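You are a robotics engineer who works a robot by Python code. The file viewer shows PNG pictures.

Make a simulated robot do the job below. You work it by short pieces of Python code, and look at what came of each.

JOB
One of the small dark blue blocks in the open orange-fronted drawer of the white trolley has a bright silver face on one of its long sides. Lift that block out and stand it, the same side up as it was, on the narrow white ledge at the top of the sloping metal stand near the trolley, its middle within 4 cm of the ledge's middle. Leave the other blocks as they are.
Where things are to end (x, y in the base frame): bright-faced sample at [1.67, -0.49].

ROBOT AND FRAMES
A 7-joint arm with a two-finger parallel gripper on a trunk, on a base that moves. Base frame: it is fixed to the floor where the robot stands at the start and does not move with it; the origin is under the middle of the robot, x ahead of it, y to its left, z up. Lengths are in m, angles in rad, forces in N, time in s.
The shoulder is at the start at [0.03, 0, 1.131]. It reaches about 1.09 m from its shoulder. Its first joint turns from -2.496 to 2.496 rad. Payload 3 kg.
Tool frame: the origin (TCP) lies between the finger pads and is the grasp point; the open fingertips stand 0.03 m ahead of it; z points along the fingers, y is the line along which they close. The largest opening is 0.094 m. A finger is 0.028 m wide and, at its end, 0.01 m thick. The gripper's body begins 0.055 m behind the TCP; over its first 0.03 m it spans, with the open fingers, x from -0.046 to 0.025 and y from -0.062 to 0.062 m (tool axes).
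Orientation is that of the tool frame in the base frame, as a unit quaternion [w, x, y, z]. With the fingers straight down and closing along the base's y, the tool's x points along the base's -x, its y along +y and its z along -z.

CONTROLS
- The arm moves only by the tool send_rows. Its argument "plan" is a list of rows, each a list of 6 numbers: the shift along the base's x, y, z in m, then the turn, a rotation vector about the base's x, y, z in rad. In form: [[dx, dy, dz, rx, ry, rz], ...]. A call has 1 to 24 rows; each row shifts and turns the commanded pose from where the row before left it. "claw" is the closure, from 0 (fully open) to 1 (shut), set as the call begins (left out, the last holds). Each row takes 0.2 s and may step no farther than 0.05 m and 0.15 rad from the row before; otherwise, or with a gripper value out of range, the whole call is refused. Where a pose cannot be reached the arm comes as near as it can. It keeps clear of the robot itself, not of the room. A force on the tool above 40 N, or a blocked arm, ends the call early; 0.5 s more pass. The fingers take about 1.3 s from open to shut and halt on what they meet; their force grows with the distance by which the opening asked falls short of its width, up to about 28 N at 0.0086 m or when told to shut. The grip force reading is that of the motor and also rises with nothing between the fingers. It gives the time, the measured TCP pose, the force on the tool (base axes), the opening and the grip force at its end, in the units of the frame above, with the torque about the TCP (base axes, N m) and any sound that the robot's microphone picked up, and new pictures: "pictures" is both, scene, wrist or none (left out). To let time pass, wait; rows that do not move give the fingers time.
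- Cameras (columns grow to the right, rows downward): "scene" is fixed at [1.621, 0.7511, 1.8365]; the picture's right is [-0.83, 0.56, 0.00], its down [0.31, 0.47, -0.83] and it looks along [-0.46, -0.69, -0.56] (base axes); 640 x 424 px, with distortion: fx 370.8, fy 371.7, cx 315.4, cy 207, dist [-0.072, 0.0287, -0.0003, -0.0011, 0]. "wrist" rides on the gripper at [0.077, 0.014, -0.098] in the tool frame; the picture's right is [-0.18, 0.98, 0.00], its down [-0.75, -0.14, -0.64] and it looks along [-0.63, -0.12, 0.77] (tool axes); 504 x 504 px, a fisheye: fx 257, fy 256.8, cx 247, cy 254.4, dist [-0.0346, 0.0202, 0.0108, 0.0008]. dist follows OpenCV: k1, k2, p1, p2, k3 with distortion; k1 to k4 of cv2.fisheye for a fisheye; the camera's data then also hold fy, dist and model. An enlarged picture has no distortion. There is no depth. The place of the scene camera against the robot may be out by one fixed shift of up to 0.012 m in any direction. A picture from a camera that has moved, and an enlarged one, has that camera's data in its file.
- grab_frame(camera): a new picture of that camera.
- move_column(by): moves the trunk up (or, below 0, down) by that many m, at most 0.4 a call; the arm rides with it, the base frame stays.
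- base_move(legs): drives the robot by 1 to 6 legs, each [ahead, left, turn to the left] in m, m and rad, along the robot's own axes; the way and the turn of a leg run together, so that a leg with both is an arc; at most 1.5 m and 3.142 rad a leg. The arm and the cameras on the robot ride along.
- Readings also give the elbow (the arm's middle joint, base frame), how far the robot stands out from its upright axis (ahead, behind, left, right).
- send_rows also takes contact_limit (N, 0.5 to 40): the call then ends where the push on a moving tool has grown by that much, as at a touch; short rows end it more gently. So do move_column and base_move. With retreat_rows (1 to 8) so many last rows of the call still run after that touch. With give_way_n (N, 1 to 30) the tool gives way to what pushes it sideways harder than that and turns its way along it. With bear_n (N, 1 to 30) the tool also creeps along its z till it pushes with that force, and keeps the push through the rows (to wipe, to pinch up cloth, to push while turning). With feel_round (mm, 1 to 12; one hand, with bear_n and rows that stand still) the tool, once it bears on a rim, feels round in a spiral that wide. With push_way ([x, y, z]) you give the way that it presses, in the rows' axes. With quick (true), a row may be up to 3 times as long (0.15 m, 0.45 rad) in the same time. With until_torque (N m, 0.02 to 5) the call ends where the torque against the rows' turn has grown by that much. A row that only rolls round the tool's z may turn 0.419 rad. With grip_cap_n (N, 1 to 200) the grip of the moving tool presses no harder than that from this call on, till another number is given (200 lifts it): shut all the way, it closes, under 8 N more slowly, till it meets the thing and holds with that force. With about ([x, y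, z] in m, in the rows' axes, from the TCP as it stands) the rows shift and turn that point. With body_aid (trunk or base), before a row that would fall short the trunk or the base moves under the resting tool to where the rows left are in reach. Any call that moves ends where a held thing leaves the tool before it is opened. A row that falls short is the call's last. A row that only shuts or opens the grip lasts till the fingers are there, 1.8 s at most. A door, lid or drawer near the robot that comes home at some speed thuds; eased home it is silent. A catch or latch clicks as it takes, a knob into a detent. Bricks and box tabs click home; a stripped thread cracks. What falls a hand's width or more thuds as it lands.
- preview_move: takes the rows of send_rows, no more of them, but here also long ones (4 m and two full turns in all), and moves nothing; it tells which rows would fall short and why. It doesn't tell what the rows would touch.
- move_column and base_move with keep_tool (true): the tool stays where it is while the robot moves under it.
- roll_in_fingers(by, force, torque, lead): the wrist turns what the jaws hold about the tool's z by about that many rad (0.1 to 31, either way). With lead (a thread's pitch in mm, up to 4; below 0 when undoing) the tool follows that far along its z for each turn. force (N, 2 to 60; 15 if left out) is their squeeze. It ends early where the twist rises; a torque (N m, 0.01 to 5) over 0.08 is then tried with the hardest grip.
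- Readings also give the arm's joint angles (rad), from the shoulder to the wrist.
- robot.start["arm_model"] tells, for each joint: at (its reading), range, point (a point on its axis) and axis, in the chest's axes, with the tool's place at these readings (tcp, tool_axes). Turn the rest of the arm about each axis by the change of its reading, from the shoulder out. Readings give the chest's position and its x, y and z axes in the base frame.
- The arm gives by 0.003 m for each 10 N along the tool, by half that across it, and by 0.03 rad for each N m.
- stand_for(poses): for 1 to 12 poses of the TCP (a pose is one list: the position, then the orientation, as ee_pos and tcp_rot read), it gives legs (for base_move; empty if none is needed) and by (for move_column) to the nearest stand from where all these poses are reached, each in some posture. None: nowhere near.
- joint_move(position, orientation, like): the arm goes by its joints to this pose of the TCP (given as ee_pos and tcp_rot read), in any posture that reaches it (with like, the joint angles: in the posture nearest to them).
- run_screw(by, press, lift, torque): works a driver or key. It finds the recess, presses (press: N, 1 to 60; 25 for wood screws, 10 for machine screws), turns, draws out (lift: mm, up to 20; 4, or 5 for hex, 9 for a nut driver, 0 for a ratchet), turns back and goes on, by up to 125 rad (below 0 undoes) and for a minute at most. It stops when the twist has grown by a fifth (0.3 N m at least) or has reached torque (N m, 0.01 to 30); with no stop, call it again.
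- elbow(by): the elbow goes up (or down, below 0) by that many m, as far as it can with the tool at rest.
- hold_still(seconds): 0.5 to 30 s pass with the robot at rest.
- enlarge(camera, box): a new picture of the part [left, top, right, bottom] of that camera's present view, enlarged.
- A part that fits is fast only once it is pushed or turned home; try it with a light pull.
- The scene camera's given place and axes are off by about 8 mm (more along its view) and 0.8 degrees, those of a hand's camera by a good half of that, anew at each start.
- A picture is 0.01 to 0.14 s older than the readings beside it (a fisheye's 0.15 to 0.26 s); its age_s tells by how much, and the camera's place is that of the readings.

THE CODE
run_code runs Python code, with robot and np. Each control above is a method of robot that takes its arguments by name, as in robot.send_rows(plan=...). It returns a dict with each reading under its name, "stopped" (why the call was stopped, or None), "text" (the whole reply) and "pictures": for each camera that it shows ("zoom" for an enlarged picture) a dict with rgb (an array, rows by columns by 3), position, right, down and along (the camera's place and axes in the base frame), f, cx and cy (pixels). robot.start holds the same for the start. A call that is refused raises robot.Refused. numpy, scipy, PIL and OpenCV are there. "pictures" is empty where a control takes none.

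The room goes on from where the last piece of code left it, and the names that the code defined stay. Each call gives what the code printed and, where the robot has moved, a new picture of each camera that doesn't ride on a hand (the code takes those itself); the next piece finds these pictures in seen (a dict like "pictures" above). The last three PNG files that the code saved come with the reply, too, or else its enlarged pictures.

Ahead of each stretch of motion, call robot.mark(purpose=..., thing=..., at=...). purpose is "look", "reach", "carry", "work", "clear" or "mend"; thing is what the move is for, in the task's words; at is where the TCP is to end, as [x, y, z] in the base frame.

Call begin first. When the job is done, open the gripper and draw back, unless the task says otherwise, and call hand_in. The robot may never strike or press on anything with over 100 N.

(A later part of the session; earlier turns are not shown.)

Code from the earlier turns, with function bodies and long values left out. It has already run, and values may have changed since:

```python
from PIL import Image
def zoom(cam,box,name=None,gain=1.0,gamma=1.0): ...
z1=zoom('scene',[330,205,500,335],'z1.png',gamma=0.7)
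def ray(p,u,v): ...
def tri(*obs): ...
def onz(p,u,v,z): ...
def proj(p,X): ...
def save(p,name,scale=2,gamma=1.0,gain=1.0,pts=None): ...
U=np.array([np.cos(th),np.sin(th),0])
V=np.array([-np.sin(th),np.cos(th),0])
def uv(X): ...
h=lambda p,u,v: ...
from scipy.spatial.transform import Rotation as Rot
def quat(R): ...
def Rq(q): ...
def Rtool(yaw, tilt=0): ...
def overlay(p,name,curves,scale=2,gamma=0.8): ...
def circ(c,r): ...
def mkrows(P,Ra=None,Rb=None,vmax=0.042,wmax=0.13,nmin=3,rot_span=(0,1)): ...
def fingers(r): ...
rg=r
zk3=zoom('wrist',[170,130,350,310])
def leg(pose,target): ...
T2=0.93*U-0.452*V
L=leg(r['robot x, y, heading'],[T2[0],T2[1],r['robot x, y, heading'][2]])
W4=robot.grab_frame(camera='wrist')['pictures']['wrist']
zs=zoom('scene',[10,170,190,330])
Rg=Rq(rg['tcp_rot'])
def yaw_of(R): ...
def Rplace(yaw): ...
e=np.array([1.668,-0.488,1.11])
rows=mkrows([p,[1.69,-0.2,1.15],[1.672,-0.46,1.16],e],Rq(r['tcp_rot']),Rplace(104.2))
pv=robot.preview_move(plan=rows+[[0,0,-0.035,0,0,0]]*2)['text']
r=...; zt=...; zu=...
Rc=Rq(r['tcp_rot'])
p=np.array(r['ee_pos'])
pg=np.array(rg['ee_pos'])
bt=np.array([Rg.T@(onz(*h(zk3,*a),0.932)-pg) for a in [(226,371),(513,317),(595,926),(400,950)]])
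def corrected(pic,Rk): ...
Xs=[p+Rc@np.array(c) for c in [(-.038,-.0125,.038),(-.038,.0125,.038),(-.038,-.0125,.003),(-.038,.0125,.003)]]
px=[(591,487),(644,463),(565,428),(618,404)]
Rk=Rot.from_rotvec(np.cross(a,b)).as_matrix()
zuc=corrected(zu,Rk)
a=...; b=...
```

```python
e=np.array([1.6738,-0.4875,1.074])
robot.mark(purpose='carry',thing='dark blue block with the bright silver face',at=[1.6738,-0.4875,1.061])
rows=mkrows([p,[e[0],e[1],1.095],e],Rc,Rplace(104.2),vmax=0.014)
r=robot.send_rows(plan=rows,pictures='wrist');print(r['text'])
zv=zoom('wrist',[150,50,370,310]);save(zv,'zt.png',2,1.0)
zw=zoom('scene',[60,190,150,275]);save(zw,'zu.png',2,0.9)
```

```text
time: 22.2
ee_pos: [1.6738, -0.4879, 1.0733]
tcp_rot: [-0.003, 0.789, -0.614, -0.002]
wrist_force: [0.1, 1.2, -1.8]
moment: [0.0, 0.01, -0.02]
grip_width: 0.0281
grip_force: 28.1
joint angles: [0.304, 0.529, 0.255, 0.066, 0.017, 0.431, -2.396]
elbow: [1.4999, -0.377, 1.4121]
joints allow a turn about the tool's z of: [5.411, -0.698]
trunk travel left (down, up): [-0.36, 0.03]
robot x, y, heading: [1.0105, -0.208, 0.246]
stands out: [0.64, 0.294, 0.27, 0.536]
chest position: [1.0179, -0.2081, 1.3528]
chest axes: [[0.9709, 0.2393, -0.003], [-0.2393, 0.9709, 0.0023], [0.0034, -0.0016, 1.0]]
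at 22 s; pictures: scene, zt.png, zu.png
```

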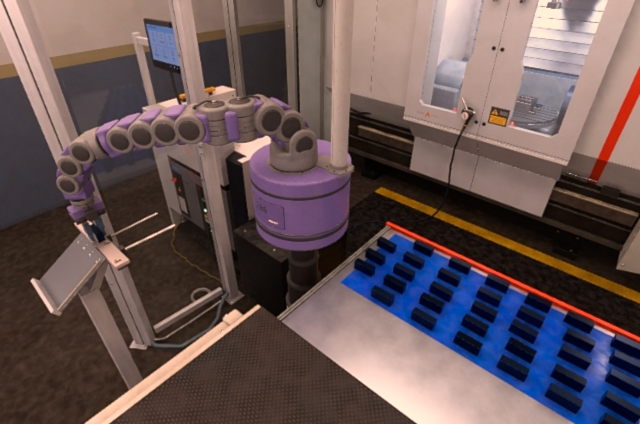

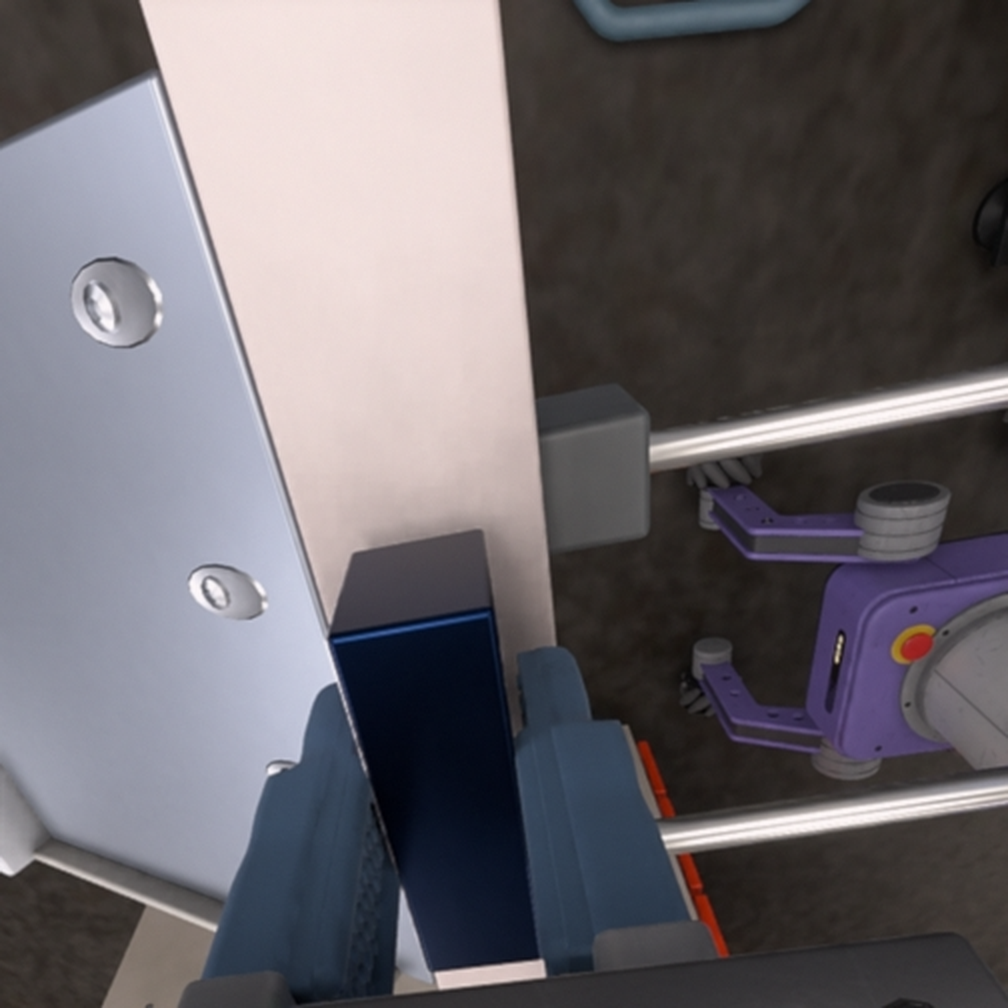

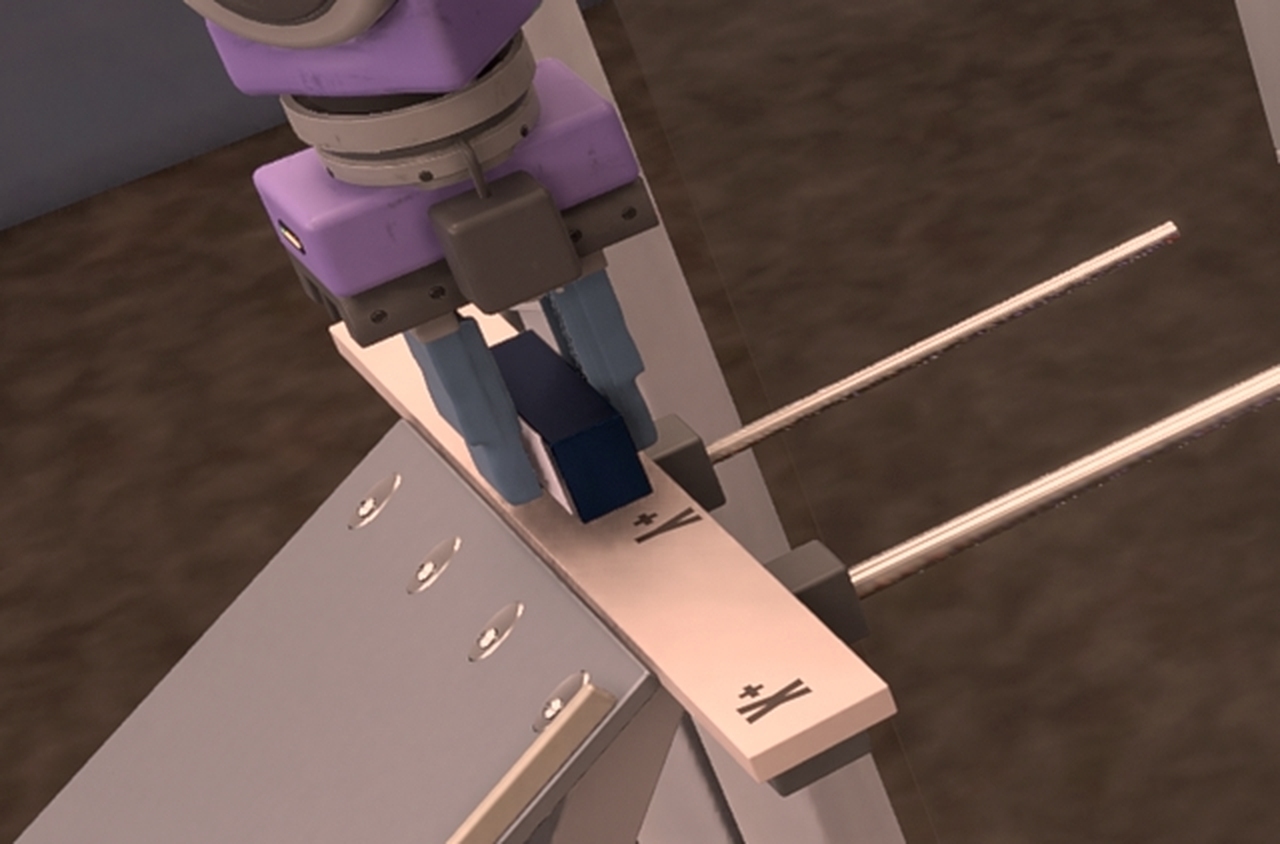

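```python
Rc=Rq(r['tcp_rot']);p=np.array(r['ee_pos'])
print([ (Rc.T@(onz(*h(zv,*q),1.022)-p))[:2] for q in [(140,0),(328,620),(436,975),(499,0),(556,640)]])
robot.mark(purpose='carry',thing='dark blue block with the bright silver face',at=[1.6738,-0.4875,1.061])
r=robot.send_rows(plan=[[0,0,-0.0015,0,0,0]]*18,contact_limit=3.5,pictures='wrist');print(r['text'])
zv=zoom('wrist',[150,50,370,310]);save(zv,'zt.png',2,1.0)
zw=zoom('scene',[60,190,150,275]);save(zw,'zu.png',2,0.9)
```

```text
[array([ 0.11  , -0.0213]), array([ 0.0189, -0.0214]), array([-0.1059, -0.0214]), array([0.1009, 0.0273]), array([0.0051, 0.0272])]
time: 24.8
ee_pos: [1.6725, -0.4877, 1.0612]
tcp_rot: [-0.002, 0.789, -0.614, -0.002]
wrist_force: [-0.7, 0.2, 0.0]
moment: [-0.13, -0.01, -0.01]
grip_width: 0.0281
grip_force: 28.1
joint angles: [0.307, 0.536, 0.251, 0.066, 0.026, 0.426, -2.395]
elbow: [1.4985, -0.3786, 1.407]
joints allow a turn about the tool's z of: [5.411, -0.698]
trunk travel left (down, up): [-0.361, 0.029]
robot x, y, heading: [1.0105, -0.208, 0.246]
stands out: [0.64, 0.294, 0.27, 0.535]
chest position: [1.0176, -0.2078, 1.3528]
chest axes: [[0.9709, 0.2393, -0.0029], [-0.2393, 0.9709, 0.0021], [0.0033, -0.0013, 1.0]]
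stopped in row 11: the force on the tool changed by as much as was asked; the commanded pose now lies on the row's line, as far along as the tool got
at 25 s; pictures: scene, zt.png, zu.png
```

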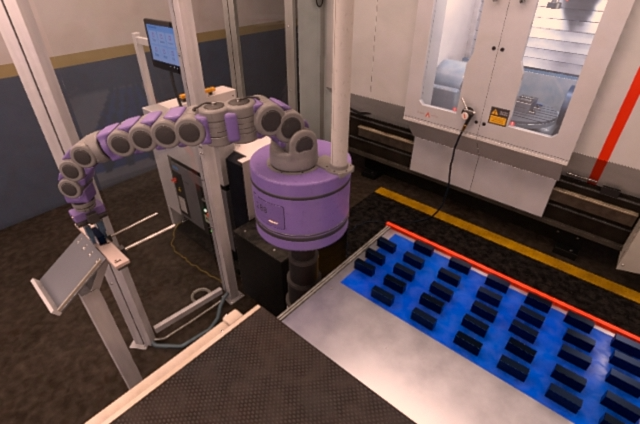

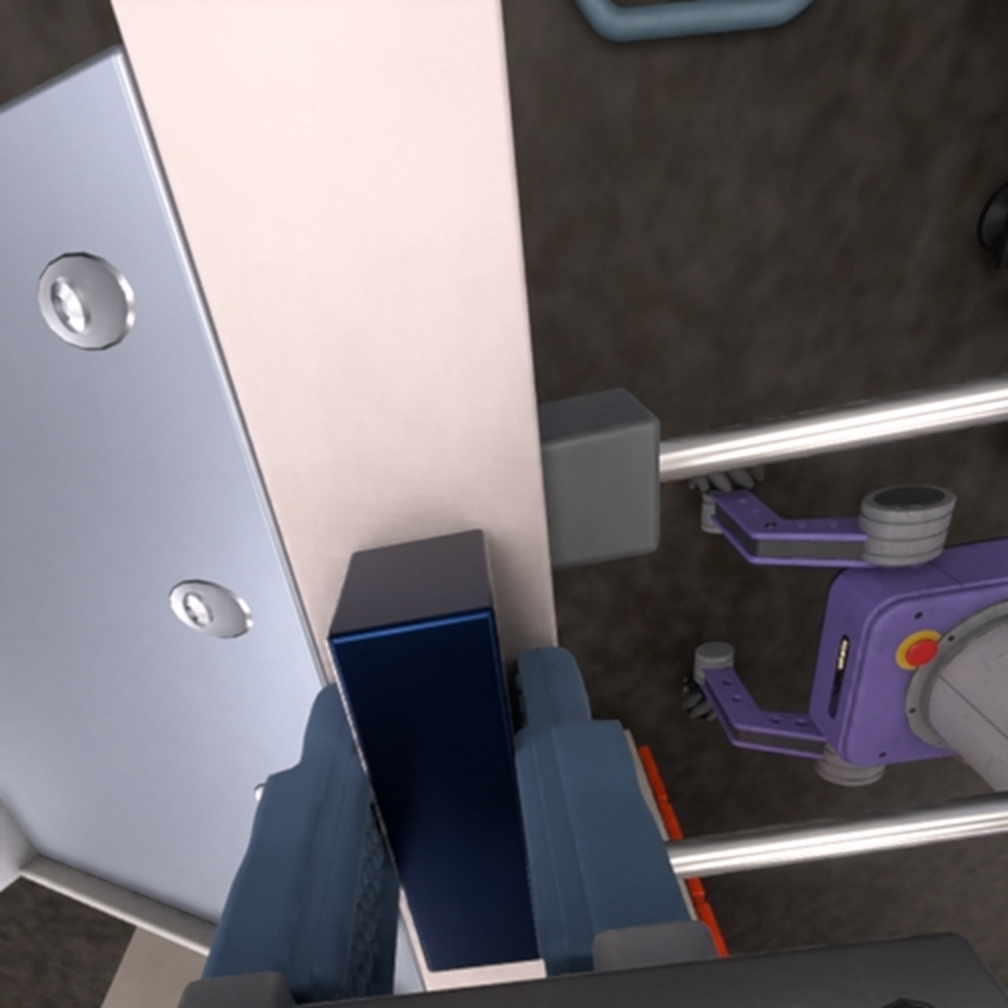

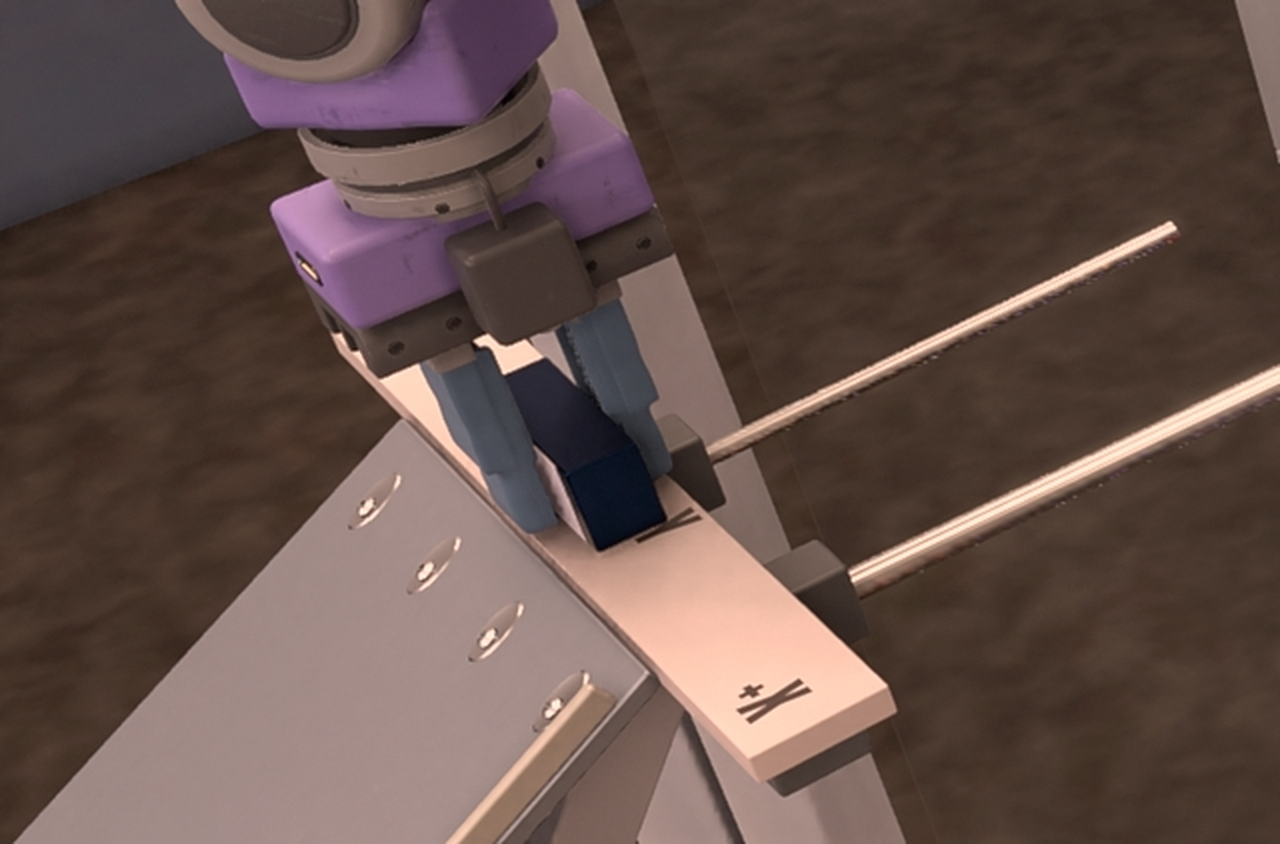

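```python
p=np.array(r['ee_pos']);e=p+np.array([-0.05,0.022,0.15])
robot.mark(purpose='clear',thing='dark blue block with the bright silver face',at=e.round(4).tolist())
r=robot.send_rows(plan=[[0,0,0,0,0,0]],claw=0.0);print(r['grip_width'],r['stopped'],r['wrist_force'])
if r['grip_width']>0.06:
    r=robot.send_rows(plan=mkrows([p,p+[0,0,0.08],p+[0,0,0.12],e],vmax=0.035),pictures='wrist');print(r['text'])
zx=zoom('wrist',[130,20,370,310]);save(zx,'zt.png',2,1.0)
zy=zoom('scene',[60,200,150,280]);save(zy,'zu.png',2,0.9)
zz=zoom('scene',[330,205,500,335])
Image.fromarray(np.vstack([z1['rgb'],zz['rgb']])).save('cmp.png')
```

```text
0.094 None [-0.3, -0.5, 0.2]
time: 28.1
ee_pos: [1.6236, -0.4645, 1.2117]
tcp_rot: [-0.001, 0.789, -0.614, -0.004]
wrist_force: [0.6, 0.4, 0.2]
moment: [0.02, -0.01, -0.02]
grip_width: 0.094
grip_force: 0.1
joint angles: [0.297, 0.356, 0.284, 0.206, -0.278, 0.4, -2.283]
elbow: [1.4466, -0.3793, 1.5651]
joints allow a turn about the tool's z of: [5.411, -0.698]
trunk travel left (down, up): [-0.361, 0.029]
robot x, y, heading: [1.0105, -0.208, 0.246]
stands out: [0.599, 0.294, 0.27, 0.501]
chest position: [1.018, -0.2072, 1.3533]
chest axes: [[0.9709, 0.2394, -0.0026], [-0.2394, 0.9709, 0.0019], [0.003, -0.0012, 1.0]]
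at 28 s; pictures: scene, zt.png, zu.png, cmp.png
```

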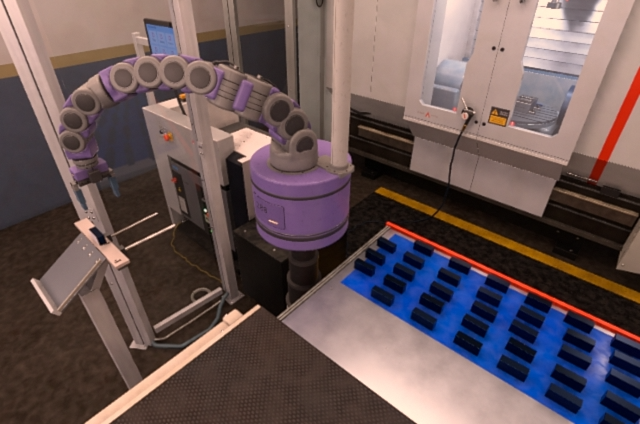

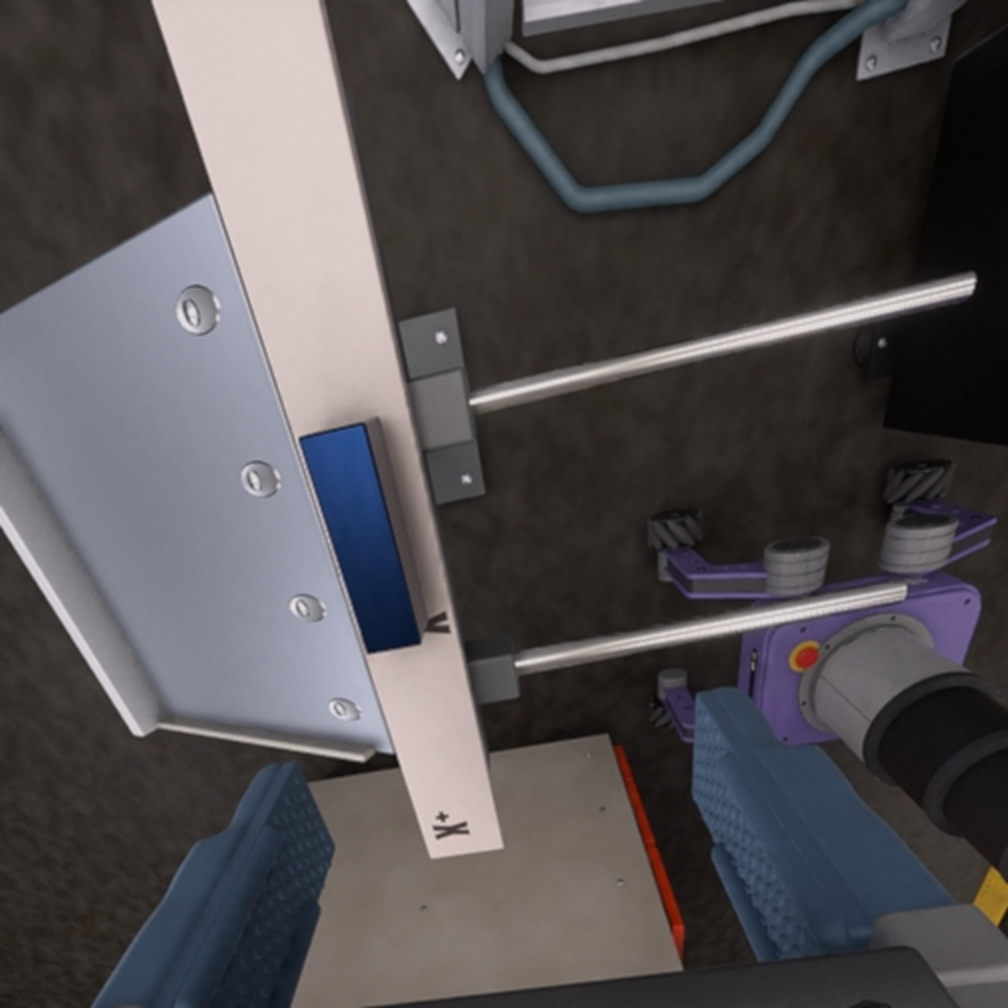

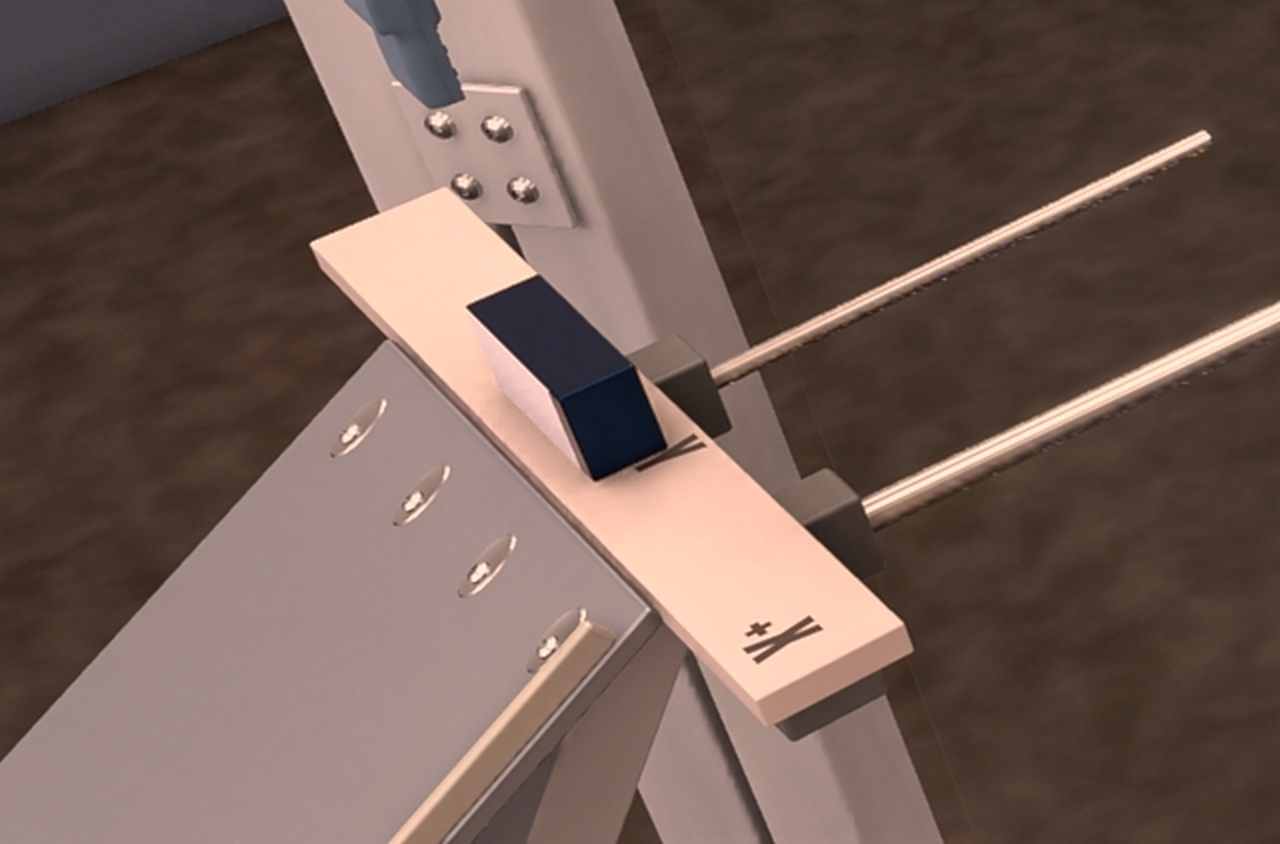

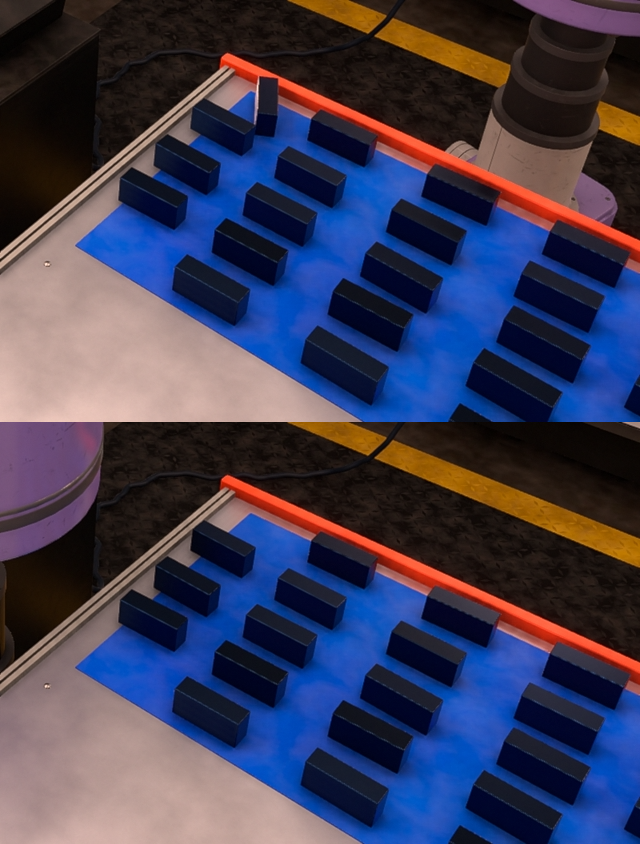

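```python
zyc=corrected(zy,Rk)
Lm=np.mean([onz(*h(zyc,*q),1.022) for q in [(310,244),(446,186),(905,623),(757,702)]],0)
Bm=np.mean([onz(*h(zyc,*q),1.022) for q in [(498,386),(667,446)]],0)
Bw=np.mean([onz(*h(zx,*q),1.058) for q in [(300,438),(365,423),(420,644),(368,653)]],0)
print(Lm,Bm,np.linalg.norm(Lm-Bm),Bw)
```

```text
[ 1.671  -0.4855  1.022 ] [ 1.6723 -0.4902  1.022 ] 0.0048898997230143485 [ 1.672  -0.4867  1.058 ]
at 28 s; pictures: none, as the robot has not moved
```

Request:
hand_in()

```text
Handed in.
```

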